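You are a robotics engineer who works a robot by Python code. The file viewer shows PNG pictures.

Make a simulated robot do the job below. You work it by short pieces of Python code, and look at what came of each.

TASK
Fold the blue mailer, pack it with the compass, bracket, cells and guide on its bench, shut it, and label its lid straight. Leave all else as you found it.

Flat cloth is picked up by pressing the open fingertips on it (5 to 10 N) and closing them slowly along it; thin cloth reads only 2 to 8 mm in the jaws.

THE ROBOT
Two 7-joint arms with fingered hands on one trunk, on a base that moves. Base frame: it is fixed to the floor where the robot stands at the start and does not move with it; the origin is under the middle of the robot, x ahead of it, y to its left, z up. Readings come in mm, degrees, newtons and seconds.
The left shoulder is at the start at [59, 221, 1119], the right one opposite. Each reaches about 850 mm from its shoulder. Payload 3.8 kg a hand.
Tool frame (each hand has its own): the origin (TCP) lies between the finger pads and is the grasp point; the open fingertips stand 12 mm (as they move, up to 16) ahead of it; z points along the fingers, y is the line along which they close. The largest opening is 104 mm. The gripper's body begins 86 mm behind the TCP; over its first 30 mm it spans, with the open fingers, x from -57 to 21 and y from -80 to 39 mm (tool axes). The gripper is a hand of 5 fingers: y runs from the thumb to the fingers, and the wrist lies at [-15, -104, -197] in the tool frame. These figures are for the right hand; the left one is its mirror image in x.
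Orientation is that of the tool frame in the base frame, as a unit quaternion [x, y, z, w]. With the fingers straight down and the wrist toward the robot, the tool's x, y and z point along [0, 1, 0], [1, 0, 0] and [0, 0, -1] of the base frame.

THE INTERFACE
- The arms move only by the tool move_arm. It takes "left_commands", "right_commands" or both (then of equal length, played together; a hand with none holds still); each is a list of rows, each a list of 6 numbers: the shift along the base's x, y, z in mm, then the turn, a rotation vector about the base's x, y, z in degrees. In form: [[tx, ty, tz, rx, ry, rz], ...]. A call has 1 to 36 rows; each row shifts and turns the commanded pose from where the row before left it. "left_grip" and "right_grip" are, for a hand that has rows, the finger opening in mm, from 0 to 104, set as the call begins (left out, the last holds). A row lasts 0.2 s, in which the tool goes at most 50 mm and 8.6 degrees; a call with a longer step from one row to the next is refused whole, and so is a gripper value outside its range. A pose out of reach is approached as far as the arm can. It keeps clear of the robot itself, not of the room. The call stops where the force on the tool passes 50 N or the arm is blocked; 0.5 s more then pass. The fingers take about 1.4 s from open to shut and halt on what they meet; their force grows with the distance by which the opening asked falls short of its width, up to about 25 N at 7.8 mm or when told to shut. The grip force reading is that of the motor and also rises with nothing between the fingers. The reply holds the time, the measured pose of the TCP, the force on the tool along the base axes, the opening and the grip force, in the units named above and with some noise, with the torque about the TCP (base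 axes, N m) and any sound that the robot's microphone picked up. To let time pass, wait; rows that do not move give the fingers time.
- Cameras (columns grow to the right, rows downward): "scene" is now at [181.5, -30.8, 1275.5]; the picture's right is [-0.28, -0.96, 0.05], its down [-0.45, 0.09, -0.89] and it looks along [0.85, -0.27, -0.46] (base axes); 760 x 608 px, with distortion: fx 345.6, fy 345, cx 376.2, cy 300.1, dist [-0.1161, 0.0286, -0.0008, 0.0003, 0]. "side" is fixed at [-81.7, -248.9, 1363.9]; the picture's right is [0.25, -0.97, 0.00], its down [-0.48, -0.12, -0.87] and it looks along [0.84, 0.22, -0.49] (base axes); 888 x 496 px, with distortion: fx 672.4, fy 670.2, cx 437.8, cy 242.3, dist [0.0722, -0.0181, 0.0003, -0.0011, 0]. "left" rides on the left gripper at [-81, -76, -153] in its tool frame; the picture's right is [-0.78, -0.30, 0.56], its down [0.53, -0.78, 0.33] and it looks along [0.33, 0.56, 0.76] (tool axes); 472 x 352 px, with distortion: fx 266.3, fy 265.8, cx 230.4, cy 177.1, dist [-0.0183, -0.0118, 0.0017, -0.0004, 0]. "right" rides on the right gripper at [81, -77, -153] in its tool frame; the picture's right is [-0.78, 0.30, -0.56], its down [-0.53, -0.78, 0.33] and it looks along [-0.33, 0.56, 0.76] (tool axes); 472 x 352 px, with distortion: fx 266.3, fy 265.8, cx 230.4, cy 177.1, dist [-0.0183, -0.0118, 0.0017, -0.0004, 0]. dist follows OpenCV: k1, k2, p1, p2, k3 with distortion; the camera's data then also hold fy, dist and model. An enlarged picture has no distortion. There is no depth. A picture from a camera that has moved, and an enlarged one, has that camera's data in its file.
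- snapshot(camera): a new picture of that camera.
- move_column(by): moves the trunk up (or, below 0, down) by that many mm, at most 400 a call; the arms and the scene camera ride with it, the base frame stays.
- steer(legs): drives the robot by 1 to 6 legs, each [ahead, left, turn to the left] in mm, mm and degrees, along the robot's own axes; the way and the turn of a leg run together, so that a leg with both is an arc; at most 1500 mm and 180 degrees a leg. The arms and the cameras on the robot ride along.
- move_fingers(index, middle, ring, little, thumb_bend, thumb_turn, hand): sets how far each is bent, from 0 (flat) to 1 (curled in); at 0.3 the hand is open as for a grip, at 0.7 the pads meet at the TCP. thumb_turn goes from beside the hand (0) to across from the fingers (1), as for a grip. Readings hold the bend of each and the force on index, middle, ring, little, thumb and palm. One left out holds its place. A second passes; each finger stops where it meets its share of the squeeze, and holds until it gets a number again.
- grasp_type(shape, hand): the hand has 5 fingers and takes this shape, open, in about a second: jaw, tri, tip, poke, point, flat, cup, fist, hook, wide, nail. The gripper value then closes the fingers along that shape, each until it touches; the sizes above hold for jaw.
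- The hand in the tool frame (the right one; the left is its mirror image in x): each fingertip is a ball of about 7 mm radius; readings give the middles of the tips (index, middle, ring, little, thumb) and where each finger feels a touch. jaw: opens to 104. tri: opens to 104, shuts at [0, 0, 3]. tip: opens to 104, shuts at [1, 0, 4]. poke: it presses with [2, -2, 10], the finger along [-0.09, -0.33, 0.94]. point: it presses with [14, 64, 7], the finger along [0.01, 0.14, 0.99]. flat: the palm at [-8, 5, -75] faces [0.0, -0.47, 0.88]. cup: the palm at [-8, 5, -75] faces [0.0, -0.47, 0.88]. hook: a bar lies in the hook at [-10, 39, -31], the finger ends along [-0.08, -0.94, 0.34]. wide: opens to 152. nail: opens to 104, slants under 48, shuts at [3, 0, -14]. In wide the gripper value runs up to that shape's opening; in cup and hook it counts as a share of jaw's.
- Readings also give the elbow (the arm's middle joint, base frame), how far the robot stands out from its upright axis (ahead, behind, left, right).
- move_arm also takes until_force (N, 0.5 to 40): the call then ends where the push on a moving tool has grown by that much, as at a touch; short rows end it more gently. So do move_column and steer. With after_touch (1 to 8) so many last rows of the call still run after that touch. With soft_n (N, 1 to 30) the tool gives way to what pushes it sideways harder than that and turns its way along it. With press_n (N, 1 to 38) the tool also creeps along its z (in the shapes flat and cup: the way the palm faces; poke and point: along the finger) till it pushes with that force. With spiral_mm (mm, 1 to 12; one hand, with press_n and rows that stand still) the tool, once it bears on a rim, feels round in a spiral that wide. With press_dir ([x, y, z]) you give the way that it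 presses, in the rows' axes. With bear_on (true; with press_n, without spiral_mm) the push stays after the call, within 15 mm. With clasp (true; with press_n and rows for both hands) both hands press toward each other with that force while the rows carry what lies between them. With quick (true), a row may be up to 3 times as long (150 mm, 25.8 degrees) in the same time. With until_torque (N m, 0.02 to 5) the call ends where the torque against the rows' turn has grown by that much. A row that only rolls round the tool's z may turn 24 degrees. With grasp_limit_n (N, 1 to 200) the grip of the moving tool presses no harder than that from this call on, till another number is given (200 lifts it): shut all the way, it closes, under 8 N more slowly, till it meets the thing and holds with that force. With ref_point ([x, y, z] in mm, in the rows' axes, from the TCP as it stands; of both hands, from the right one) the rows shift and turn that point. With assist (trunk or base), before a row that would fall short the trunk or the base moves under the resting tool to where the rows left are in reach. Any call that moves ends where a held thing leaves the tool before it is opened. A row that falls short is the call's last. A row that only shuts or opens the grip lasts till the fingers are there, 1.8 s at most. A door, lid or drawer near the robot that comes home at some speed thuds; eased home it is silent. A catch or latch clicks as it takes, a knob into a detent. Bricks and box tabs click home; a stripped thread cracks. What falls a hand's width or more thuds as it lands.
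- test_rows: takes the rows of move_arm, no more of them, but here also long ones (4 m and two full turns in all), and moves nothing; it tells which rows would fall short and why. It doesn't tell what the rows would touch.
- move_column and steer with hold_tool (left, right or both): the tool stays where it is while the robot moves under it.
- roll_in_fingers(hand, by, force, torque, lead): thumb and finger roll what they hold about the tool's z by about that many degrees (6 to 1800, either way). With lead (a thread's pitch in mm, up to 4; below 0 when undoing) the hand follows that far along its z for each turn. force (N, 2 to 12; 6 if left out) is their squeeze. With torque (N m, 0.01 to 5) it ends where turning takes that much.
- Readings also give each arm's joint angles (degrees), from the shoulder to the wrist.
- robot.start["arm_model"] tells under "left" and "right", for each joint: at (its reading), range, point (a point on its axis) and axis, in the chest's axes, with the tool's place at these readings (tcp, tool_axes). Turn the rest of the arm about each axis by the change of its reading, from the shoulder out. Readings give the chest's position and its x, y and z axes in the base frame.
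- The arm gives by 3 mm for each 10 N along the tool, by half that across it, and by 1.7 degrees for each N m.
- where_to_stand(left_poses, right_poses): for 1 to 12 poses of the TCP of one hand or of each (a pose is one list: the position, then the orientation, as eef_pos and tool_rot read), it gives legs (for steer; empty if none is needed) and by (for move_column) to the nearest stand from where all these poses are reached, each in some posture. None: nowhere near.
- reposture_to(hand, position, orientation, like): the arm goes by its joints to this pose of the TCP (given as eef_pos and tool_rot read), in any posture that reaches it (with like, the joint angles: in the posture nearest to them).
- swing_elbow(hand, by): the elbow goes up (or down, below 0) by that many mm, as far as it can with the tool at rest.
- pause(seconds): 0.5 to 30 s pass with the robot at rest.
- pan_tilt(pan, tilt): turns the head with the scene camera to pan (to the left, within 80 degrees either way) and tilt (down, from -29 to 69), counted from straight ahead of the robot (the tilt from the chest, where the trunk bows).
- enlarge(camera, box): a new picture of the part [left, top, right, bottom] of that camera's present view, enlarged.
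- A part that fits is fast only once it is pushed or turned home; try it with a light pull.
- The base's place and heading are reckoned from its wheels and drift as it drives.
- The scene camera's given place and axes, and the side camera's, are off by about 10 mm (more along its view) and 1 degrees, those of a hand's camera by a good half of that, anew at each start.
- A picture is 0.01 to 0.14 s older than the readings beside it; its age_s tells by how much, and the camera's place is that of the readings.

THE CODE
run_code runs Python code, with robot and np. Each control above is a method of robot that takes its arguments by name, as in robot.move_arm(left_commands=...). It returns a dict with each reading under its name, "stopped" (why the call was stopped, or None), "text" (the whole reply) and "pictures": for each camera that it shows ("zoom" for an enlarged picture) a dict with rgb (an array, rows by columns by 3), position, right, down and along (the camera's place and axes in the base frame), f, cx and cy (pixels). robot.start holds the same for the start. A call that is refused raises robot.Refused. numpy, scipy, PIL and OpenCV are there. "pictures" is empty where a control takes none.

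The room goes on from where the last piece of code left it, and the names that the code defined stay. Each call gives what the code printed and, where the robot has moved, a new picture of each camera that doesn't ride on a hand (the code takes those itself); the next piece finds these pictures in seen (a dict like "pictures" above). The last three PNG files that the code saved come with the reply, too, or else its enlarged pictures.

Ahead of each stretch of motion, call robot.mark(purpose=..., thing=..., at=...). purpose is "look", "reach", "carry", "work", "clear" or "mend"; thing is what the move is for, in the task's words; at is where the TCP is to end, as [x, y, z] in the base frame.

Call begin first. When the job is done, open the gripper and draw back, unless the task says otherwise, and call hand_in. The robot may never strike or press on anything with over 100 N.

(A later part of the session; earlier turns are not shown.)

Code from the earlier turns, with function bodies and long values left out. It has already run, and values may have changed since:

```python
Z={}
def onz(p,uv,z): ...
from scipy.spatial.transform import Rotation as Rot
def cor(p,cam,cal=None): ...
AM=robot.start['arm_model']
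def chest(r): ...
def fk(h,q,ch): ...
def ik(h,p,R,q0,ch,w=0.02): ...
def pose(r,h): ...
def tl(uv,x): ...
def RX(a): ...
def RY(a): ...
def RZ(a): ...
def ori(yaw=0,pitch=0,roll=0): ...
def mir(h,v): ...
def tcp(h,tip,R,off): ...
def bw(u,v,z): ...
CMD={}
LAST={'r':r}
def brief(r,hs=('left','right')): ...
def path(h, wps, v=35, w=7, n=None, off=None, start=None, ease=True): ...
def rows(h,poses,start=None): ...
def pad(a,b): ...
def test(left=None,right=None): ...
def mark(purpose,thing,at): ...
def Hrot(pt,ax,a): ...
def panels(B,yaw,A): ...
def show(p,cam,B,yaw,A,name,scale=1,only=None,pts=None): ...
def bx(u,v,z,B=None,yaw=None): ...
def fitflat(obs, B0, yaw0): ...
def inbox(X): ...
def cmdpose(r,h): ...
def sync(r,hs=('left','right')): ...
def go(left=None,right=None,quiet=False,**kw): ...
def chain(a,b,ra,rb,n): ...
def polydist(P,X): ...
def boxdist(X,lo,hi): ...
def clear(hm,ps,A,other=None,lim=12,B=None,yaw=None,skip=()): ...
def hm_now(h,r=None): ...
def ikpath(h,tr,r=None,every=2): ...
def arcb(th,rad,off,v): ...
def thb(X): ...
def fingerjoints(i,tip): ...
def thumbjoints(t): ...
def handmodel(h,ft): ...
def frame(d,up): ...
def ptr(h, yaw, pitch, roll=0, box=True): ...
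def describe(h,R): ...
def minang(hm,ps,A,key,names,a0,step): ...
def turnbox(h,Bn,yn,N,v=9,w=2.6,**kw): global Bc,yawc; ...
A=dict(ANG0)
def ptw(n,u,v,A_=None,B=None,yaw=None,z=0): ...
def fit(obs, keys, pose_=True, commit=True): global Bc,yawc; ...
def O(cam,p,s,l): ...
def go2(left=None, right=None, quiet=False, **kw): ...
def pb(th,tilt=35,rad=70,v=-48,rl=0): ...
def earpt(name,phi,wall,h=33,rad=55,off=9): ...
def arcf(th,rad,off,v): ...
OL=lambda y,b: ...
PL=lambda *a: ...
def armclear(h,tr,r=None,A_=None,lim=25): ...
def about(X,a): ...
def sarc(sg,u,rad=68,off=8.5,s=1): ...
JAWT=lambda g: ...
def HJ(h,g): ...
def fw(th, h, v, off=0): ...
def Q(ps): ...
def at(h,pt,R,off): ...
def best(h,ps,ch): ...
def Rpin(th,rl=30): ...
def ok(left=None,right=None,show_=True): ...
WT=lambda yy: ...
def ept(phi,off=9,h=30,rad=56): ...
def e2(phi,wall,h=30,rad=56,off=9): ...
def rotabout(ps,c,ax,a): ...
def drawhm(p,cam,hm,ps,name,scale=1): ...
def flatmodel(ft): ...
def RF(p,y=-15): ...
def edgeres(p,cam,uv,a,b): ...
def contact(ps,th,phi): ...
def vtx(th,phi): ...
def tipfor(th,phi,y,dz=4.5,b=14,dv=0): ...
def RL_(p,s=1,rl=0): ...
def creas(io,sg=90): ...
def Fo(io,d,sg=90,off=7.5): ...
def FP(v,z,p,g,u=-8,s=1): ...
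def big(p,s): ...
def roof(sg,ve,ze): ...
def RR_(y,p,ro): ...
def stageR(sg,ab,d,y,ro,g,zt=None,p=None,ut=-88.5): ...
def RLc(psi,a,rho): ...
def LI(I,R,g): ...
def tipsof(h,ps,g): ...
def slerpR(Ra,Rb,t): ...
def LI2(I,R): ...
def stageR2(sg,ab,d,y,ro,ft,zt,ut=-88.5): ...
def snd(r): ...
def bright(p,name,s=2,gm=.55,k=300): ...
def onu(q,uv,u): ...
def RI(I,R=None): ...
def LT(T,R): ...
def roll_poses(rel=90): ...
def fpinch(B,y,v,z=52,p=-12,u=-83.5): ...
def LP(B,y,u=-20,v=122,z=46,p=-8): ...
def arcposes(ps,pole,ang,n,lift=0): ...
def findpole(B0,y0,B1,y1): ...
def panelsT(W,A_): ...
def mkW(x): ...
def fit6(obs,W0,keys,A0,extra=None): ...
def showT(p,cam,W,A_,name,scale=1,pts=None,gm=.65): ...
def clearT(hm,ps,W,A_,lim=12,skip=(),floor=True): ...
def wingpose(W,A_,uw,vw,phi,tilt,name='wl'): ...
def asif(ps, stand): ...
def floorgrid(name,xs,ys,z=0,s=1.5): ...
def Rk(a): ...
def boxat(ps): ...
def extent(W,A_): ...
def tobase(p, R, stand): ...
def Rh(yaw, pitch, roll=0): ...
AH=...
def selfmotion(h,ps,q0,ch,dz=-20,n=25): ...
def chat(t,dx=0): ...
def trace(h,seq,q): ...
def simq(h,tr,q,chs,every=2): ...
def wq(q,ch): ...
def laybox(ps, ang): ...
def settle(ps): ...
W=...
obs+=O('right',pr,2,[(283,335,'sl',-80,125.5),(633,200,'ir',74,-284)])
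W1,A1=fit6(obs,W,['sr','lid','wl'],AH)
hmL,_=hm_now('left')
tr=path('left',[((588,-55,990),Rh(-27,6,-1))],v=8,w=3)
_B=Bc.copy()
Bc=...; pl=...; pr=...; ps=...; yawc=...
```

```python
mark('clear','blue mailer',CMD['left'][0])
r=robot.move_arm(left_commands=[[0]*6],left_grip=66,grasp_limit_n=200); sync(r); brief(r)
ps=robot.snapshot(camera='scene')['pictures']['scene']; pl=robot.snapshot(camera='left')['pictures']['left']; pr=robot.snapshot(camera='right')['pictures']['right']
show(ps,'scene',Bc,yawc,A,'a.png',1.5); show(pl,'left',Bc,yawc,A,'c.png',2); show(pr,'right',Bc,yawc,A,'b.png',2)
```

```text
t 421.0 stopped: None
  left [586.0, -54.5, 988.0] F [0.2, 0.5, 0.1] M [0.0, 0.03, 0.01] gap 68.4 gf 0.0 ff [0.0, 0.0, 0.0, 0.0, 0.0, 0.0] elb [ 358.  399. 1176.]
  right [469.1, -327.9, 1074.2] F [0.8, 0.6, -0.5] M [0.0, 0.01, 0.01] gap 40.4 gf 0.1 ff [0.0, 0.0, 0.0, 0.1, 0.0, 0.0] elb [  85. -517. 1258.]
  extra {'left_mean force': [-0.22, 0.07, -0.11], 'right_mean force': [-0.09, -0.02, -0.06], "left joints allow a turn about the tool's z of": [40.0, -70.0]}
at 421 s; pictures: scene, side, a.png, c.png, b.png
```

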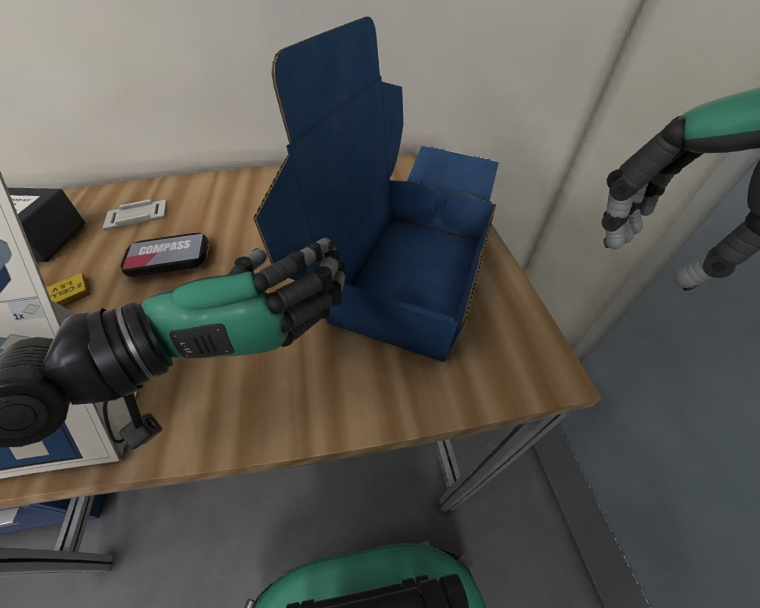

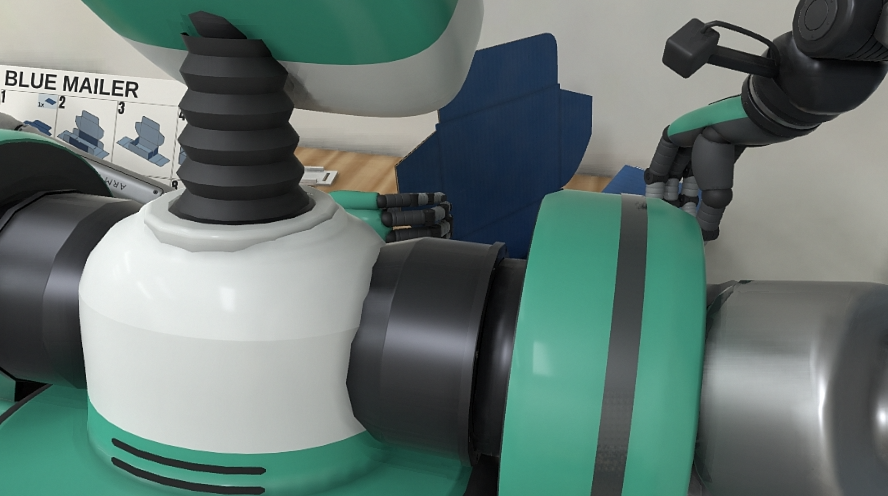

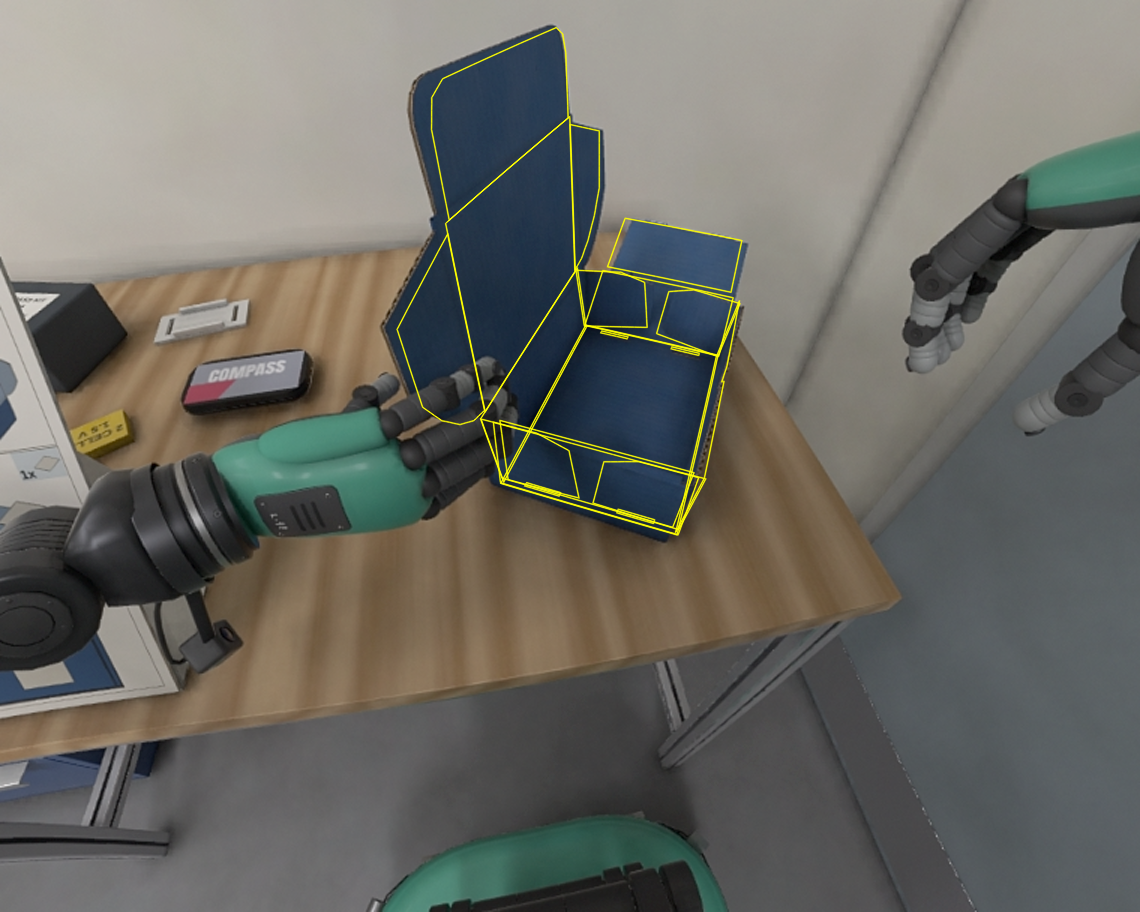

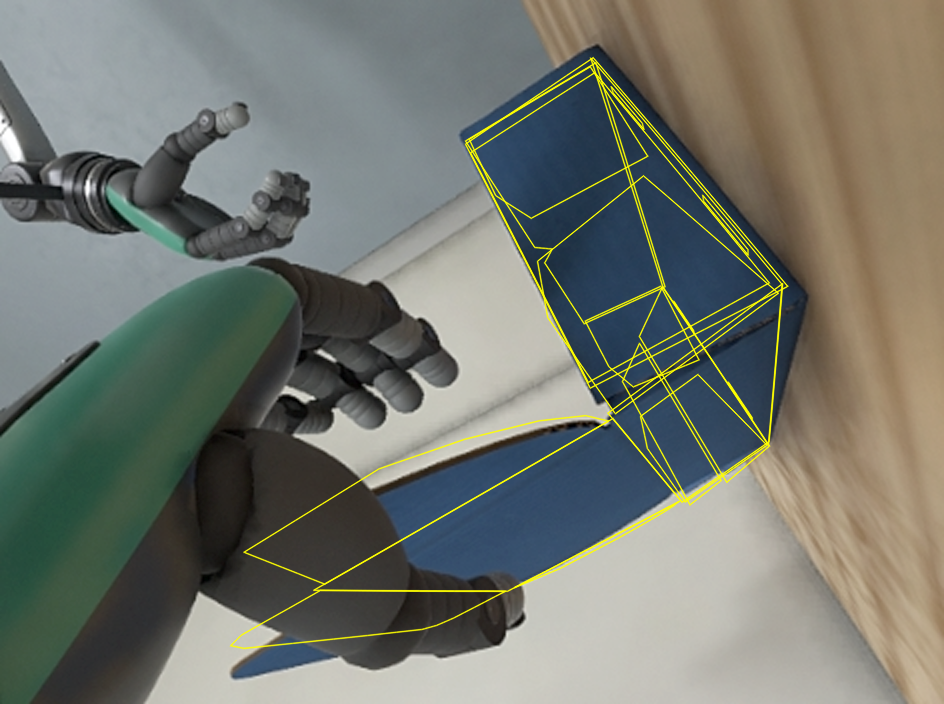

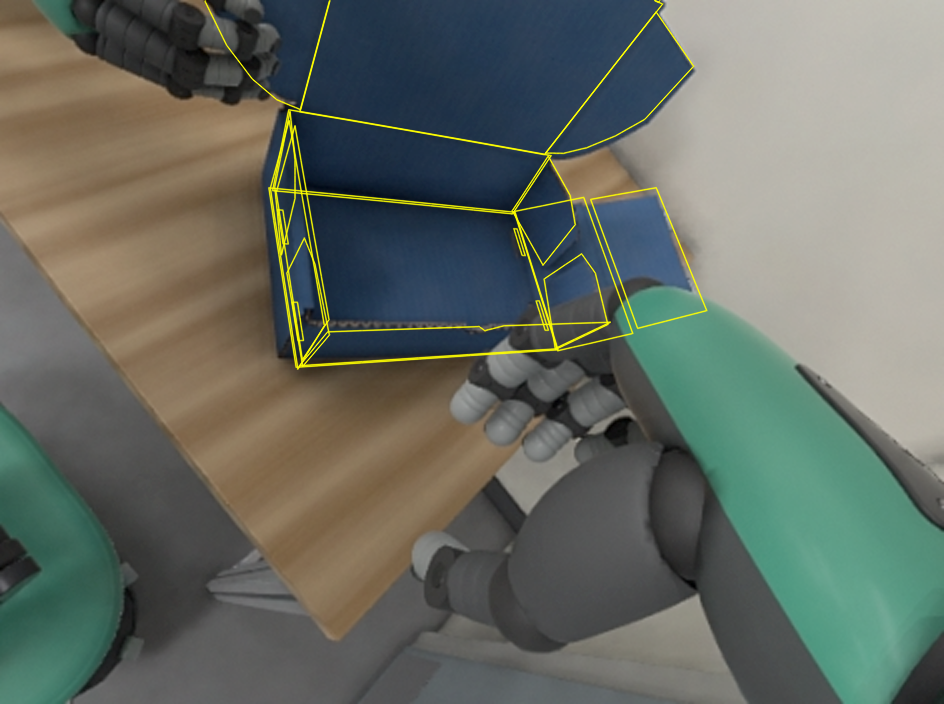

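```python
obs=O('scene',ps,1.5,[(493,484,'sl',80,125.5),(668,542,'sl',-80,125.5),(627,220,'ir',74,-284),(748,244,'ir',-74,-284),(382,322,'wl',280,182),(432,218,'lid',309.5,114.5),(571,115,'lid',309.5,-114.5),(604,130,'wr',280,-182)])
obs+=O('left',pl,2,[(597,45,'sl',-80,125.5),(458,135,'sl',-80,203),(596,405,'sl',80,203),(806,292,'sl',80,125.5),(767,443,'base',79,-125.5)])
obs+=O('right',pr,2,[(278,357,'sl',-80,125.5),(662,190,'ir',74,-284),(694,66,'wr',280,-182)])
fit(obs,['sr','lid','wl','wr']); print(A)
Z['close_scene']=ps
z1=robot.enlarge(camera='scene',box=[0,170,240,330])['pictures']['zoom']; Z['close_items']=z1; bright(z1,'a.png',1,.7)
z2=robot.enlarge(camera='scene',box=[340,130,520,330])['pictures']['zoom']; bright(z2,'b.png',1,.5)
print(z1['rgb'].shape)
```

```text
fit [ 671.5 -212.5  863.3] 58.2 {'sr': np.float64(29.0), 'lid': np.float64(6.6), 'wl': np.float64(1.6), 'wr': np.float64(6.8)} res [-2.2 -1.4 -1.6 -0.8  3.6 -1.9 -0.4 -1.2 -0.3  3.1 -0.1  2.3 -0.3  1.3 -1.2  1.2 -1.3  1.1  1.3  1.7 -0.1 -1.4 -1.2  1.7 -0.8 -2.2  2.5  1.6 -5.
  0.4 -0.5  2. ]
{'front': np.float64(85.139225287344), 'back': np.float64(79.4661823633291), 'lid': np.float64(6.563934093332915), 'tuck': 0, 'efl': 88, 'efr': 84, 'ebl': 85, 'ebr': 86, 'wl': np.float64(1.630346969149697), 'wr': np.float64(6.771084786806391), 'sl': 90, 'sr': np.float64(29.012925575818514), 'il': 180, 'ir': 0}
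(607, 760, 3)
at 421 s; pictures: a.png, b.png
```

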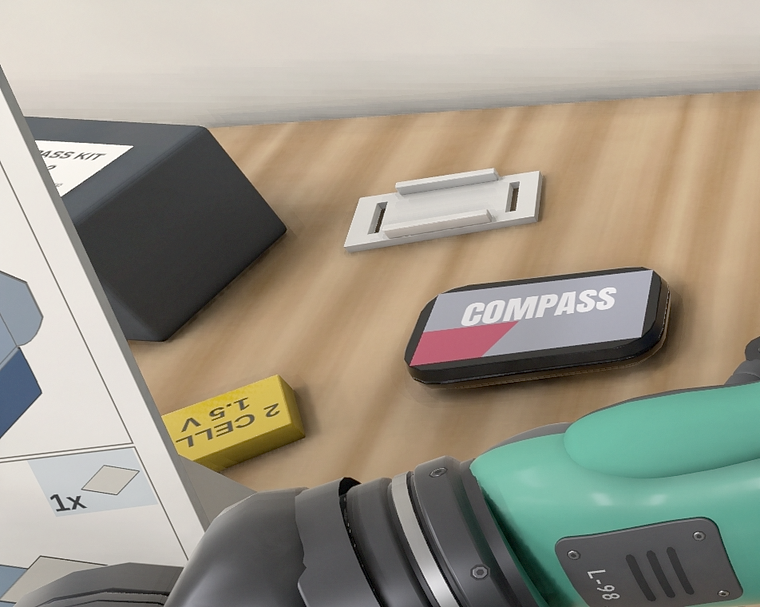

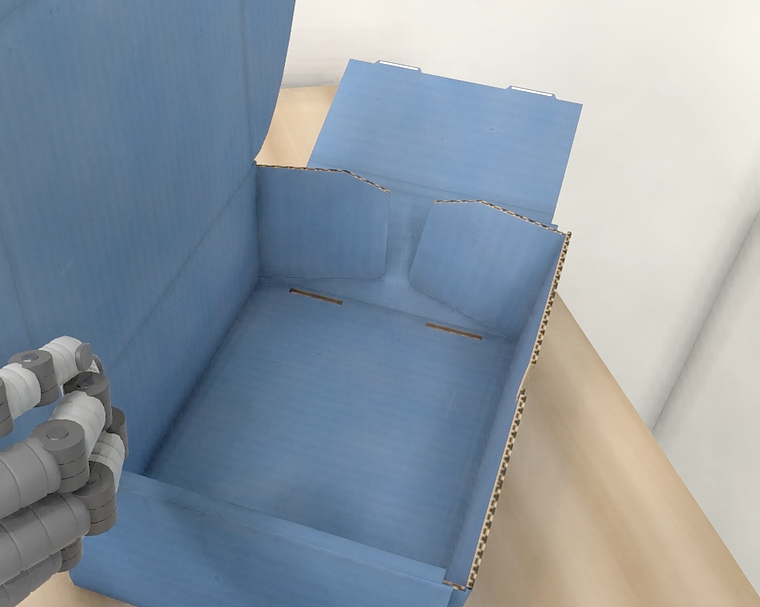

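```python
obs=O('scene',z2,1,[(383,277,'ebr',82,-197),(348,171,'ebr',151,-172),(390,191,'ebr',139,-197),(481,201,'efr',-151,-172),(436,202,'efr',-139,-197),(570,233,'front',-156,-122.5),(256,162,'back',156,-122.5),(350,60,'ir',74,-284),(583,104,'ir',-74,-284),(291,291,'base',58,-119),(481,338,'base',-58,-119)])
fit(obs,['ebr','efr','front','back','sr'],commit=False)
print(AM['right']['range'], LAST['r']['right_joint angles'], LAST['r']['chest position'],LAST['r']['robot x, y, heading'])
```

```text
fit [ 671.9 -214.2  863.3] 58.2 {'ebr': np.float64(73.3), 'efr': np.float64(76.0), 'front': np.float64(83.8), 'back': np.float64(85.0), 'sr': np.float64(28.2)} res [ 0.3  0.3 -1.3 -0.1  0.1 -0.3  0.8  0.5 -0.6 -0.4 -0.4 -0.3  1.2  0.3 -0.9 -0.5  0.6  0.7 -0.4 -0.5  0.4  0.2]
[[-66.0, 170.0], [-23.0, 147.0], [-147.0, 147.0], [2.0, 144.0], [-164.0, 164.0], [-115.0, 115.0], [-172.0, 172.0]] [59.8, 131.3, -24.5, 140.5, 137.1, -54.0, -0.7] [168.3, -65.3, 1124.3] [151.3, -67.2, 0.3]
at 421 s; pictures: none, as the robot has not moved
```

```python
A.update(ebr=73,efr=76,front=84,back=84,lid=2); Bc=np.array([671.7,-213.3,863.3]); yawc=58.2
def chat(x,y,hd=0,z=1124): return (np.array([x,y,z])+RZ(hd)@np.array([17.,0,0]),RZ(hd))
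def armS(h,q,ch):
    J=fk(h,q,ch)[2]
    return np.array(chain(J[3],J[5],45,32,9)+chain(J[1],J[3],55,52,6)),np.array(['fore']*9+['upper']*6)
I0=(np.zeros(3),np.eye(3))
def simpath(h,tr,q,ch,g=40,boxes=None,A_=None,lim=30,every=2,skip=()):
    hm=HJ(h,g)
    for i,(p,R) in enumerate(tr):
        q,ep,er=ik(h,p,R,q,ch); B,y=boxes[i] if boxes else (Bc,yawc)
        if i%every==0 or ep>1 or i==len(tr)-1: print('  ',i,np.round(p),np.round(q),round(ep,1),'elb',np.round(fk(h,q,ch)[2][3]),clear(hm,(p,R),A_ or A,None,lim,B=B,yaw=y,skip=skip),'|',clear(armS(h,q,ch),I0,A_ or A,None,lim+20,B=B,yaw=y))
    return q
def turnpath(B0,y0,B1,y1,n,u=-20,v=122,z=46,p=-2):
    wt=np.ones(n); wt[0]=wt[-1]=.45; wt[1]=wt[-2]=.85; t=np.r_[0,np.cumsum(wt)/wt.sum()]
    P0=bx(u,v,z,B0,y0); P1=bx(u,v,z,B1,y1); tr=[]; bxs=[]
    for k in t:
        y=y0+(y1-y0)*k; P=P0+(P1-P0)*k; B=P-RZ(y)@[u,v,z]; tr.append((P,ori(y-90,p))); bxs.append((B,y))
    return tr,bxs
Bt=np.array([578,-170,863.3]); yt=-11
trT,bxs=turnpath(Bc,yawc,Bt,yt,16)
print([np.round(panels(B,y,A)['base'][0][:,:2].min(0)) for B,y in bxs[::2]])
for st in [(20,-67),(-20,-67)]:
    ch=chat(*st); print(st)
    q=ik('left',*trT[0],np.array([55,30,-42,100,55,-78,15.]),ch)[0]
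    simpath('left',trT,q,ch,30,bxs,every=4,skip=('sl','il','efl','ebl','base'))
```

```text
[array([ 523., -347.]), array([ 521., -354.]), array([ 517., -361.]), array([ 515., -362.]), array([ 514., -357.]), array([ 515., -344.]), array([ 517., -325.]), array([ 500., -312.]), array([ 477., -308.])]
(20, -67)
   0 [ 557. -166.  909.] [ 57.   9. -57.  94.  35. -82.  32.] 0.0 elb [332. 178. 981.]  | 
   4 [ 563. -139.  909.] [ 57.  15. -54.  94.  48. -76.  12.] 0.0 elb [328. 207. 982.]  | 
   8 [ 570. -106.  909.] [ 57.  19. -50.  88.  65. -76. -15.] 0.0 elb [326. 226. 987.]  | 
   12 [576. -73. 909.] [ 60.  18. -47.  78.  79. -82. -41.] 0.0 elb [332. 226. 998.]  | 
   16 [582. -46. 909.] [ 63.  16. -46.  67.  86. -91. -61.] 0.0 elb [ 342.  216. 1014.]  | board:fore28
(-20, -67)
   0 [ 557. -166.  909.] [ 60.   7. -56.  84.  37. -78.  28.] 0.0 elb [300. 165. 994.]  | 
   4 [ 563. -139.  909.] [ 60.  12. -53.  83.  50. -73.   7.] 0.0 elb [298. 191. 995.]  | 
   8 [ 570. -106.  909.] [ 61.  14. -49.  76.  66. -75. -21.] 0.0 elb [ 299.  203. 1001.]  | 
   12 [576. -73. 909.] [ 64.  13. -46.  64.  78. -83. -48.] 0.0 elb [ 307.  198. 1018.]  | 
   16 [582. -46. 909.] [ 70.   9. -45.  49.  84. -92. -70.] 0.0 elb [ 317.  181. 1042.]  | board:fore41
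at 421 s; pictures: none, as the robot has not moved
```

```python
def FPR(v,z,p,g,u=0,ry=90,B=None,yaw=None):
    yaw=yawc if yaw is None else yaw; R=ori(yaw+ry,p); return (bx(u,v,z,B,yaw)-R@[0,7+g/2,3.3+4*np.sin(np.pi*g/104)],R)
WP=[(-300,50,-70,50),(-250,52,-70,50),(-215,85,-70,50),(-180,105,-70,50),(-140,118,-70,50),(-110,118,-67,50),(-80,102,-39,56),(-63,87,-21,62),(-72,38,12,50),(-92,22,12,29),(-111,18,8,0)]
ch=chat(20,-67)
for ry in (90,82):
    q=np.array([20,49,-14,71,-18,77,74.]); print(ry)
    for v,z,p,g in WP:
        ps_=FPR(v,z,p,g,-8,ry,Bt,yt); q,ep,er=ik('right',*ps_,q,ch); J=fk('right',q,ch)[2]
        print((v,z,p,g),ps_[0].round(),q.round(),round(ep,1),'elb',J[3].round(),'wr',J[5].round(),clear(HJ('right',g),ps_,A,None,25,B=Bt,yaw=yt,skip=('sr','ir','efr','ebr')),'|',clear(armS('right',q,ch),I0,A,None,60,B=Bt,yaw=yt))
```

```text
90
(-300, 50, -70, 50) [ 510. -480.  886.] [ 46.  53. -56.  27.  -1. 112.  71.] 8.3 elb [ 227. -507. 1000.] wr [ 464. -693.  865.] wallR:wrist-25 | wallR:fore-5
(-250, 52, -70, 50) [ 519. -431.  888.] [ 46.  51. -56.  32.  -1. 109.  70.] 0.0 elb [ 234. -499.  994.] wr [ 492. -651.  857.] wallR:wrist24 | wallR:fore37
(-215, 85, -70, 50) [ 526. -397.  921.] [ 42.  59. -55.  52.   2.  97.  71.] 0.0 elb [ 205. -525. 1008.] wr [ 498. -617.  890.] table:thumbD25 | 
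(-180, 105, -70, 50) [ 532. -363.  941.] [ 42.  61. -55.  62.   3.  89.  71.] 0.0 elb [ 197. -533. 1015.] wr [ 505. -582.  910.]  | 
(-140, 118, -70, 50) [ 540. -323.  954.] [ 42.  61. -55.  69.   3.  81.  71.] 0.0 elb [ 197. -533. 1016.] wr [ 513. -543.  923.]  | 
(-110, 118, -67, 50) [ 545. -295.  955.] [ 43.  61. -55.  74.   1.  75.  72.] 0.0 elb [ 200. -533. 1019.] wr [ 518. -516.  936.]  | ir:fore54
(-80, 102, -39, 56) [ 549. -278.  949.] [ 58.  67. -62.  86. -26.  63.  94.] 0.0 elb [ 202. -546. 1061.] wr [ 524. -483. 1036.]  | 
(-63, 87, -21, 62) [ 551. -268.  943.] [ 69.  64. -68.  90. -47.  63. 112.] 0.0 elb [ 221. -540. 1080.] wr [ 533. -436. 1090.]  | 
(-72, 38, 12, 50) [ 551. -268.  915.] [ 83.  53. -80.  91. -77.  76. 136.] 0.0 elb [ 274. -504. 1106.] wr [ 554. -331. 1130.]  | 
(-92, 22, 12, 29) [ 549. -278.  896.] [ 81.  54. -81.  91. -77.  74. 135.] 0.0 elb [ 269. -509. 1100.] wr [ 552. -341. 1111.] base:middleD14 table:middleD17 | 
(-111, 18, 8, 0) [ 548. -284.  886.] [ 79.  57. -80.  91. -75.  71. 131.] 0.0 elb [ 258. -517. 1093.] wr [ 548. -361. 1095.] base:middleD10 wr:wrist24 table:middleD13 | wr:fore55
82
(-300, 50, -70, 50) [ 507. -480.  886.] [ 33.  49. -20.  31. -23. 109.  76.] 0.0 elb [ 209. -502.  973.] wr [ 449. -694.  855.] wallR:wrist-21 | wallR:fore-6
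(-250, 52, -70, 50) [ 517. -431.  888.] [ 22.  50. -17.  50. -19.  97.  77.] 0.0 elb [ 177. -507.  957.] wr [ 459. -645.  857.]  | wallR:fore43
(-215, 85, -70, 50) [ 523. -396.  921.] [ 17.  53. -14.  64. -17.  87.  79.] 0.0 elb [ 157. -517.  959.] wr [ 466. -610.  890.] table:thumbD25 | 
(-180, 105, -70, 50) [ 530. -362.  941.] [ 15.  54. -14.  73. -16.  79.  81.] 0.0 elb [ 152. -519.  959.] wr [ 472. -576.  910.]  | 
(-140, 118, -70, 50) [ 538. -323.  954.] [ 15.  53. -15.  80. -17.  72.  82.] 0.0 elb [ 153. -515.  955.] wr [ 480. -537.  923.]  | 
(-110, 118, -67, 50) [ 543. -295.  955.] [ 16.  53. -17.  84. -20.  67.  83.] 0.0 elb [ 156. -515.  956.] wr [ 485. -510.  936.]  | ir:fore54
(-80, 102, -39, 56) [ 545. -277.  949.] [ 30.  64. -28.  95. -43.  58. 107.] 0.0 elb [ 170. -543. 1013.] wr [ 492. -476. 1036.]  | 
(-63, 87, -21, 62) [ 546. -266.  943.] [ 44.  62. -38.  98. -64.  63. 127.] 0.0 elb [ 200. -538. 1031.] wr [ 505. -430. 1090.]  | 
(-72, 38, 12, 50) [ 547. -267.  915.] [ 63.  50. -54.  94. -92.  85. 147.] 0.0 elb [ 269. -496. 1048.] wr [ 541. -330. 1130.]  | 
(-92, 22, 12, 29) [ 546. -277.  896.] [ 61.  51. -54.  94. -93.  83. 145.] 0.0 elb [ 261. -501. 1043.] wr [ 540. -340. 1111.] base:middleD14 table:middleD17 | 
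(-111, 18, 8, 0) [ 547. -284.  886.] [ 58.  54. -52.  94. -90.  79. 141.] 0.0 elb [ 248. -510. 1038.] wr [ 536. -360. 1095.] base:middleD10 table:middleD13 |
at 421 s; pictures: none, as the robot has not moved
```

```python
def jpath(h,q0,q1,ch,g=60,n=12,lim=80):
    hm=HJ(h,g); p0=fk(h,q0,ch)[0]; p1=fk(h,q1,ch)[0]; d=(p1-p0)/np.linalg.norm(p1-p0)
    for t in np.linspace(0,1,n+1):
        q=q0+(q1-q0)*t; p,R,J,_=fk(h,q,ch); w=p-p0; s=np.clip(w@d,0,np.linalg.norm(p1-p0))
        print('  ',round(t,2),p.round(),'dev',round(np.linalg.norm(w-s*d)),'elb',J[3].round(),'wr',J[5].round(),clear(hm,(p,R),A,None,lim),'|',clear(armS(h,q,ch),I0,A,None,lim))
r=LAST['r']; qL=np.array(r['left_joint angles']); qR=np.array(r['right_joint angles'])
for sx in (10,-120):
    ch=chat(sx,-67); print('stand',sx)
    tgt=(np.array([sx+430,-20,1080.]),ori(-25,-5)); q1,ep,er=ik('left',*tgt,np.array([55,20,-50,110,45,-80,25.]),ch); print(q1.round(),ep)
    jpath('left',qL,q1,ch,n=8)
    tgt=(np.array([sx+390,-420,1030.]),ori(45,-40)); q1,ep,er=ik('right',*tgt,np.array([20,50,-17,90,-19,60,77.]),ch); print(q1.round(),ep)
    jpath('right',qR,q1,ch,n=8)
```

```text
stand 10
[  65.   28.  -37.  128.   56. -110.   44.] 0.004433278255472537
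   0.0 [ 462.  -58. 1063.] dev 0 elb [ 206.  398. 1209.] wr [ 334.  125. 1076.] wl:thumbD73 | 
   0.12 [ 531.   60. 1144.] dev 136 elb [ 150.  427. 1195.] wr [ 344.  177. 1104.]  | 
   0.25 [ 557.  188. 1192.] dev 264 elb [ 109.  443. 1156.] wr [ 346.  216. 1123.] board:thumbD64 | 
   0.38 [ 557.  291. 1187.] dev 349 elb [  93.  446. 1103.] wr [ 347.  238. 1133.] board:thumbD61 | 
   0.5 [ 557.  330. 1139.] dev 374 elb [ 106.  435. 1049.] wr [ 353.  238. 1141.] board:indexD38 | 
   0.62 [ 563.  291. 1085.] dev 334 elb [ 145.  411. 1006.] wr [ 364.  216. 1156.] board:indexD-5 | 
   0.75 [ 557.  191. 1058.] dev 242 elb [202. 375. 987.] wr [ 372.  173. 1183.] board:indexD-16 | 
   0.88 [ 517.   72. 1063.] dev 121 elb [264. 329. 996.] wr [ 366.  114. 1223.] board:littleD43 | 
   1.0 [ 440.  -20. 1080.] dev 0 elb [ 318.  276. 1033.] wr [ 336.   45. 1267.] wl:ringD77 | 
[-25.  42.  55. 123. -64.  72. 135.] 0.011211562247730893
   0.0 [ 331. -330. 1126.] dev 0 elb [ -78. -515. 1240.] wr [ 223. -403. 1308.]  | 
   0.12 [ 419. -306. 1172.] dev 102 elb [ -21. -544. 1237.] wr [ 256. -380. 1306.]  | 
   0.25 [ 465. -255. 1243.] dev 193 elb [  32. -565. 1215.] wr [ 281. -368. 1301.]  | 
   0.38 [ 461. -215. 1312.] dev 254 elb [  73. -577. 1176.] wr [ 300. -370. 1292.]  | 
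   0.5 [ 427. -208. 1350.] dev 272 elb [  97. -580. 1124.] wr [ 316. -389. 1278.]  | 
   0.62 [ 398. -228. 1337.] dev 243 elb [ 101. -574. 1067.] wr [ 326. -423. 1255.]  | 
   0.75 [ 396. -265. 1272.] dev 172 elb [  84. -559. 1012.] wr [ 325. -471. 1218.]  | 
   0.88 [ 411. -326. 1166.] dev 89 elb [  48. -534.  966.] wr [ 307. -524. 1169.]  | 
   1.0 [ 400. -420. 1030.] dev 0 elb [  -2. -502.  935.] wr [ 264. -577. 1114.]  | 
stand -120
[  65.   28.  -37.  128.   56. -110.   44.] 0.004433278453989156
   0.0 [ 332.  -58. 1063.] dev 0 elb [  76.  398. 1209.] wr [ 204.  125. 1076.]  | 
   0.12 [ 401.   60. 1144.] dev 136 elb [  20.  427. 1195.] wr [ 214.  177. 1104.]  | 
   0.25 [ 427.  188. 1192.] dev 264 elb [ -21.  443. 1156.] wr [ 216.  216. 1123.]  | 
   0.38 [ 427.  291. 1187.] dev 349 elb [ -37.  446. 1103.] wr [ 217.  238. 1133.]  | 
   0.5 [ 427.  330. 1139.] dev 374 elb [ -24.  435. 1049.] wr [ 223.  238. 1141.]  | 
   0.62 [ 433.  291. 1085.] dev 334 elb [  15.  411. 1006.] wr [ 234.  216. 1156.]  | 
   0.75 [ 427.  191. 1058.] dev 242 elb [ 72. 375. 987.] wr [ 242.  173. 1183.]  | 
   0.88 [ 387.   72. 1063.] dev 121 elb [134. 329. 996.] wr [ 236.  114. 1223.]  | 
   1.0 [ 310.  -20. 1080.] dev 0 elb [ 188.  276. 1033.] wr [ 206.   45. 1267.]  | 
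[-25.  42.  55. 123. -64.  72. 135.] 0.011211562247730893
   0.0 [ 201. -330. 1126.] dev 0 elb [-208. -515. 1240.] wr [  93. -403. 1308.]  | 
   0.12 [ 289. -306. 1172.] dev 102 elb [-151. -544. 1237.] wr [ 126. -380. 1306.]  | 
   0.25 [ 335. -255. 1243.] dev 193 elb [ -98. -565. 1215.] wr [ 151. -368. 1301.]  | 
   0.38 [ 331. -215. 1312.] dev 254 elb [ -57. -577. 1176.] wr [ 170. -370. 1292.]  | 
   0.5 [ 297. -208. 1350.] dev 272 elb [ -33. -580. 1124.] wr [ 186. -389. 1278.]  | 
   0.62 [ 268. -228. 1337.] dev 243 elb [ -29. -574. 1067.] wr [ 196. -423. 1255.]  | 
   0.75 [ 266. -265. 1272.] dev 172 elb [ -46. -559. 1012.] wr [ 195. -471. 1218.]  | 
   0.88 [ 281. -326. 1166.] dev 89 elb [ -82. -534.  966.] wr [ 177. -524. 1169.]  | 
   1.0 [ 270. -420. 1030.] dev 0 elb [-132. -502.  935.] wr [ 134. -577. 1114.]  |
at 421 s; pictures: none, as the robot has not moved
```

```python
r=LAST['r']; cN,CN=chest(r); x_,y_,h_=r['robot x, y, heading']; CH0=(RZ(-h_)@(cN-[x_,y_,0]),RZ(-h_)@CN); print(CH0)
def chat(x,y,hd=0,dz=0): return (np.array([x,y,dz])+RZ(hd)@CH0[0],RZ(hd)@CH0[1])
hmL,psL=hm_now('left'); hmR,psR=hm_now('right')
for d in (0,10,20,30,40,60,80,120): print(d,clear(hmL,(psL[0]-[d,0,0],psL[1]),A,None,35),'|',clear(hmR,(psR[0]-[d,0,0],psR[1]),A,None,35))
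ch=chat(-130,-67)
tgt=(np.array([330,-20,1080.]),ori(-25,-5))
for seed in ([55,20,-50,110,45,-80,25.],[55,20,-50,110,-135,80,-155.],[55,20,-50,110,-135,80,165.]):
    q1,ep,er=ik('left',*tgt,np.array(seed),ch); print(q1.round(),ep)
    if ep<1: jpath('left',qL,q1,ch,n=6)
tgt=(np.array([300,-420,1030.]),ori(45,-40))
for seed in ([30,40,-17,90,-19,60,77.],[50,20,30,110,-45,-80,-25.],[50,30,20,110,135,-70,-100.]):
    q1,ep,er=ik('right',*tgt,np.array(seed),ch); print(q1.round(),ep)
    if ep<1: jpath('right',qR,q1,ch,n=6)
```

```text
(array([  17. ,    1.8, 1124.3]), array([[ 1. ,  0. ,  0.2],
       [-0. ,  1. , -0. ],
       [-0.2,  0. ,  1. ]]))
0 wl:littleM30 table:cam31 board:cam29 | 
10 wl:thumbD27 table:cam31 board:cam33 | 
20 wl:thumbD22 table:cam31 | 
30 wl:thumbD19 table:cam31 | 
40 wl:thumbD17 table:cam32 | 
60 wl:thumbD24 | 
80  | 
120  | 
[  75.   25.  -36.  122.   53. -109.   39.] 0.0038092582716378384
   0.0 [305. -56. 989.] dev 0 elb [  79.  399. 1177.] wr [ 181.  126. 1023.]  | 
   0.17 [ 410.  113. 1092.] dev 156 elb [   1.  436. 1166.] wr [ 205.  198. 1065.]  | 
   0.33 [ 428.  283. 1134.] dev 323 elb [ -46.  448. 1107.] wr [ 212.  245. 1091.]  | 
   0.5 [ 422.  358. 1088.] dev 389 elb [ -40.  435. 1032.] wr [ 225.  253. 1107.]  | 
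   0.67 [ 432.  289. 1030.] dev 329 elb [ 19. 397. 977.] wr [ 247.  219. 1134.] board:indexD73 | 
   0.83 [ 417.  127. 1034.] dev 177 elb [105. 338. 973.] wr [ 258.  145. 1191.]  | 
   1.0 [ 330.  -20. 1080.] dev 0 elb [ 183.  264. 1025.] wr [ 226.   45. 1267.]  | 
[  75.   25.  -36.  122. -127.  109. -141.] 0.0038122579480194506
   0.0 [305. -56. 989.] dev 0 elb [  79.  399. 1177.] wr [ 181.  126. 1023.]  | 
   0.17 [ 360.   43. 1021.] dev 88 elb [   1.  436. 1166.] wr [ 205.  198. 1065.]  | 
   0.33 [ 379.  105. 1040.] dev 140 elb [ -46.  448. 1107.] wr [ 212.  245. 1091.]  | 
   0.5 [ 383.  112. 1036.] dev 148 elb [ -40.  435. 1032.] wr [ 225.  253. 1107.]  | 
   0.67 [ 377.   70. 1030.] dev 113 elb [ 19. 397. 977.] wr [ 247.  219. 1134.]  | 
   0.83 [ 358.   14. 1040.] dev 57 elb [105. 338. 973.] wr [ 259.  145. 1191.]  | 
   1.0 [ 330.  -20. 1080.] dev 0 elb [ 183.  264. 1025.] wr [ 226.   45. 1267.]  | 
[  45.  -11.   -8.  130. -161.  112.  169.] 27.023895679016455
[ -8.  48.  47. 117. -65.  68. 136.] 0.011137355665189528
   0.0 [ 187. -328. 1074.] dev 0 elb [-197. -514. 1257.] wr [ 112. -401. 1271.]  | 
   0.17 [ 309. -303. 1135.] dev 127 elb [-132. -548. 1237.] wr [ 149. -380. 1271.]  | 
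   0.33 [ 357. -248. 1238.] dev 248 elb [ -80. -570. 1192.] wr [ 176. -376. 1267.]  | 
   0.5 [ 330. -226. 1308.] dev 294 elb [ -48. -578. 1130.] wr [ 196. -397. 1256.]  | 
   0.67 [ 297. -247. 1293.] dev 259 elb [ -43. -572. 1061.] wr [ 208. -442. 1230.]  | 
   0.83 [ 302. -307. 1191.] dev 162 elb [ -65. -553.  994.] wr [ 202. -506. 1182.]  | 
   1.0 [ 300. -420. 1030.] dev 0 elb [-111. -519.  942.] wr [ 164. -577. 1114.]  | 
[  35.   14.   50.  117.   80. -112.  -39.] 0.011734906813254427
   0.0 [ 187. -328. 1074.] dev 0 elb [-197. -514. 1257.] wr [ 112. -401. 1271.]  | 
   0.17 [ 207. -299. 1096.] dev 42 elb [-128. -560. 1210.] wr [ 134. -377. 1292.]  | 
   0.33 [ 230. -286. 1131.] dev 84 elb [ -60. -578. 1146.] wr [ 140. -378. 1314.]  | 
   0.5 [ 254. -299. 1164.] dev 117 elb [  -3. -567. 1071.] wr [ 143. -412. 1322.]  | 
   0.67 [ 278. -339. 1172.] dev 126 elb [  38. -527.  993.] wr [ 149. -471. 1298.]  | 
   0.83 [ 297. -391. 1129.] dev 91 elb [  59. -463.  924.] wr [ 159. -535. 1230.]  | 
   1.0 [ 300. -420. 1030.] dev 0 elb [  59. -379.  873.] wr [ 164. -577. 1114.]  | 
[  7.  38.  45. 117. 103. -81. -40.] 0.006082490863122818
   0.0 [ 187. -328. 1074.] dev 0 elb [-197. -514. 1257.] wr [ 112. -401. 1271.]  | 
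   0.17 [ 209. -294. 1080.] dev 42 elb [-132. -552. 1228.] wr [ 145. -380. 1276.]  | 
   0.33 [ 232. -269. 1095.] dev 77 elb [ -76. -574. 1176.] wr [ 167. -378. 1280.]  | 
   0.5 [ 256. -266. 1112.] dev 101 elb [ -39. -577. 1108.] wr [ 184. -401. 1275.]  | 
   0.67 [ 282. -292. 1117.] dev 104 elb [ -24. -563. 1032.] wr [ 195. -449. 1251.]  | 
   0.83 [ 302. -348. 1094.] dev 75 elb [ -34. -530.  959.] wr [ 192. -513. 1198.]  | 
   1.0 [ 300. -420. 1030.] dev 0 elb [ -65. -481.  898.] wr [ 164. -577. 1114.]  |
at 421 s; pictures: none, as the robot has not moved
```

```python
mark('clear','blue mailer',CMD['left'][0]-[300,0,0])
r=robot.steer(legs=[[-300,0,0]]); sync(r); brief(r); print(r['robot x, y, heading'],r['left_joint angles'],r['right_joint angles'],r['chest position'])
ps=robot.snapshot(camera='scene')['pictures']['scene']; show(ps,'scene',Bc,yawc,A,'a.png',1.5)
```

```text
t 423.2 stopped: None
  left [290.5, -52.0, 988.5] F [0.8, -0.6, 0.0] M [-0.01, 0.03, -0.03] gap 68.4 gf 0.1 ff [0.1, 0.1, 0.1, 0.0, 0.0, 0.0] elb [  60.  400. 1176.]
  right [173.7, -325.5, 1073.1] F [0.8, 0.6, 0.0] M [-0.02, 0.04, 0.04] gap 40.4 gf 0.1 ff [0.1, 0.0, 0.0, 0.1, 0.0, 0.0] elb [-209. -518. 1256.]
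[-152.3, -64.8, 0.0] [-50.5, 120.0, 38.7, 139.4, -73.6, -25.0, 71.4] [59.8, 131.3, -24.5, 140.5, 137.1, -54.0, -0.7] [-129.1, -65.0, 1124.0]
at 423 s; pictures: scene, side, a.png
```

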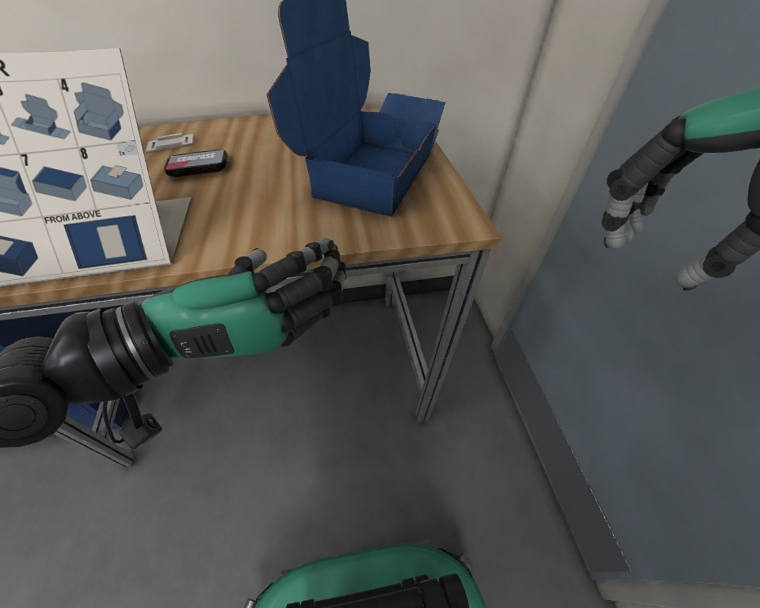

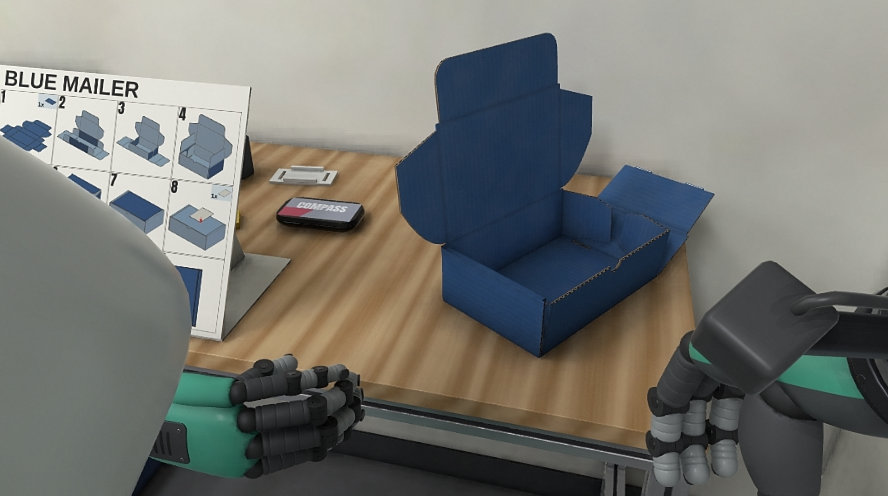

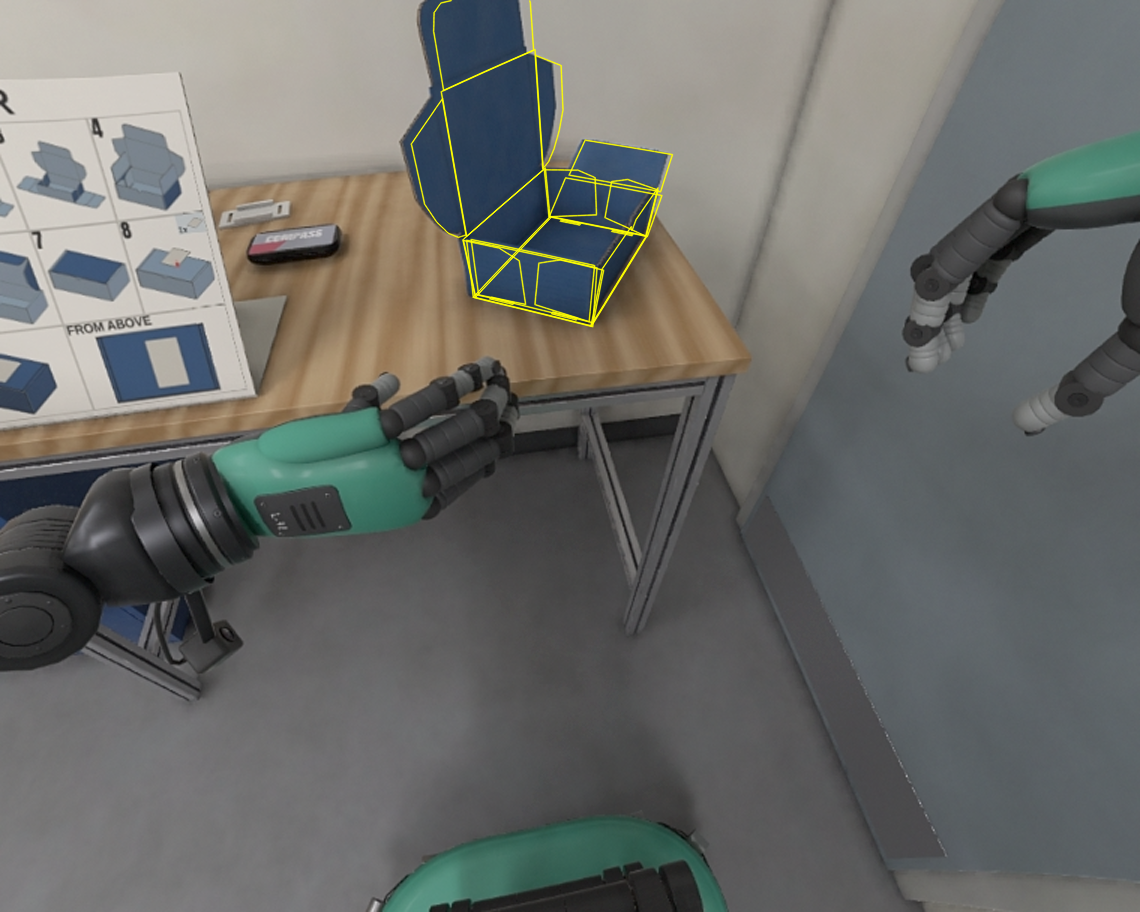

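```python
q=cor(ps,'scene'); print([onz(q,np.array(uv)/1.5,0).round() for uv in [(738,520),(893,868),(712,450),(632,632)]])
ch=chest(r); qL=np.array(r['left_joint angles']); qR=np.array(r['right_joint angles'])
tR=(np.array([215,-420,1000.]),ori(55,-40)); q1,ep,er=ik('right',*tR,np.array([20,30,30,110,110,-80,-40.]),ch); print(q1.round(),ep); jpath('right',qR,q1,ch,n=6)
tL=(np.array([335,-120,1030.]),ori(-32,-2)); q2,ep,er=ik('left',*tL,np.array([65,20,-45,110,45,-95,35.]),ch); print(q2.round(),ep); jpath('left',qL,q2,ch,n=6)
def repo(h,ps_,like):
    r=robot.reposture_to(hand=h,position=[float(x) for x in ps_[0]],orientation=[float(x) for x in Rot.from_matrix(ps_[1]).as_quat()],like=[float(x) for x in like]); sync(r); brief(r,(h,)); print(r[h+'_joint angles']); return r
mark('mend','blue mailer',tR[0])
try: r=repo('right',tR,q1)
except robot.Refused as e: print('refused',e)
mark('mend','blue mailer',tL[0])
try: r=repo('left',tL,q2)
except robot.Refused as e: print('refused',e)
```

```text
[array([ 723., -744.,    0.]), array([-123., -749.,    0.]), array([ 988., -765.,    0.]), array([ 460., -359.,    0.])]
[  4.  29.  54. 118. 110. -98. -46.] 0.0034223289736302225
   0.0 [ 173. -326. 1073.] dev 0 elb [-210. -514. 1256.] wr [  99. -399. 1270.]  | 
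   0.17 [ 184. -286. 1079.] dev 42 elb [-139. -555. 1223.] wr [ 131. -374. 1277.]  | 
   0.33 [ 197. -262. 1094.] dev 71 elb [ -81. -575. 1165.] wr [ 150. -372. 1283.]  | 
   0.5 [ 212. -264. 1110.] dev 82 elb [ -44. -574. 1088.] wr [ 162. -403. 1279.]  | 
   0.67 [ 229. -297. 1110.] dev 73 elb [ -35. -552. 1006.] wr [ 168. -461. 1249.]  | 
   0.83 [ 236. -355. 1075.] dev 56 elb [ -53. -509.  930.] wr [ 156. -534. 1183.]  | 
   1.0 [ 215. -420. 1000.] dev 0 elb [ -95. -448.  873.] wr [ 109. -598. 1084.] wallR:wrist68 | 
[  75.   12.  -47.  109.   45. -101.   35.] 0.001237510885551765
   0.0 [289. -53. 988.] dev 0 elb [  60.  401. 1177.] wr [ 163.  129. 1023.]  | 
   0.17 [ 403.  143. 1075.] dev 243 elb [ -26.  440. 1156.] wr [ 193.  216. 1054.]  | 
   0.33 [ 419.  325. 1090.] dev 412 elb [ -74.  447. 1084.] wr [ 204.  271. 1061.]  | 
   0.5 [ 419.  379. 1014.] dev 452 elb [-59. 422. 997.] wr [ 228.  270. 1055.] board:indexD80 | 
   0.67 [447. 266. 948.] dev 357 elb [ 13. 367. 942.] wr [ 270.  206. 1072.] table:thumbD60 board:indexD15 | 
   0.83 [437.  58. 968.] dev 185 elb [108. 289. 948.] wr [ 292.   91. 1136.] board:littleD65 | 
   1.0 [ 335. -120. 1030.] dev 0 elb [ 180.  197. 1014.] wr [ 249.  -48. 1223.]  | 
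t 426.9 stopped: None
  right [215.0, -421.1, 998.9] F [-0.8, -0.2, -0.1] M [-0.02, 0.0, 0.01] gap 40.4 gf 0.0 ff [0.0, 0.1, 0.0, 0.0, 0.1, 0.0] elb [-204. -532. 1005.]
[-40.2, 51.2, 62.7, 117.8, 140.0, -67.9, -67.2]
t 432.3 stopped: None
  left [335.0, -119.7, 1029.9] F [-0.4, -0.3, -0.7] M [-0.03, 0.02, -0.03] gap 68.3 gf 0.2 ff [0.0, 0.0, 0.0, 0.0, 0.0, 0.0] elb [ 186.  230. 1054.]
[84.3, 18.7, -56.4, 108.6, 54.0, -93.8, 42.0]
at 432 s; pictures: scene, side
```

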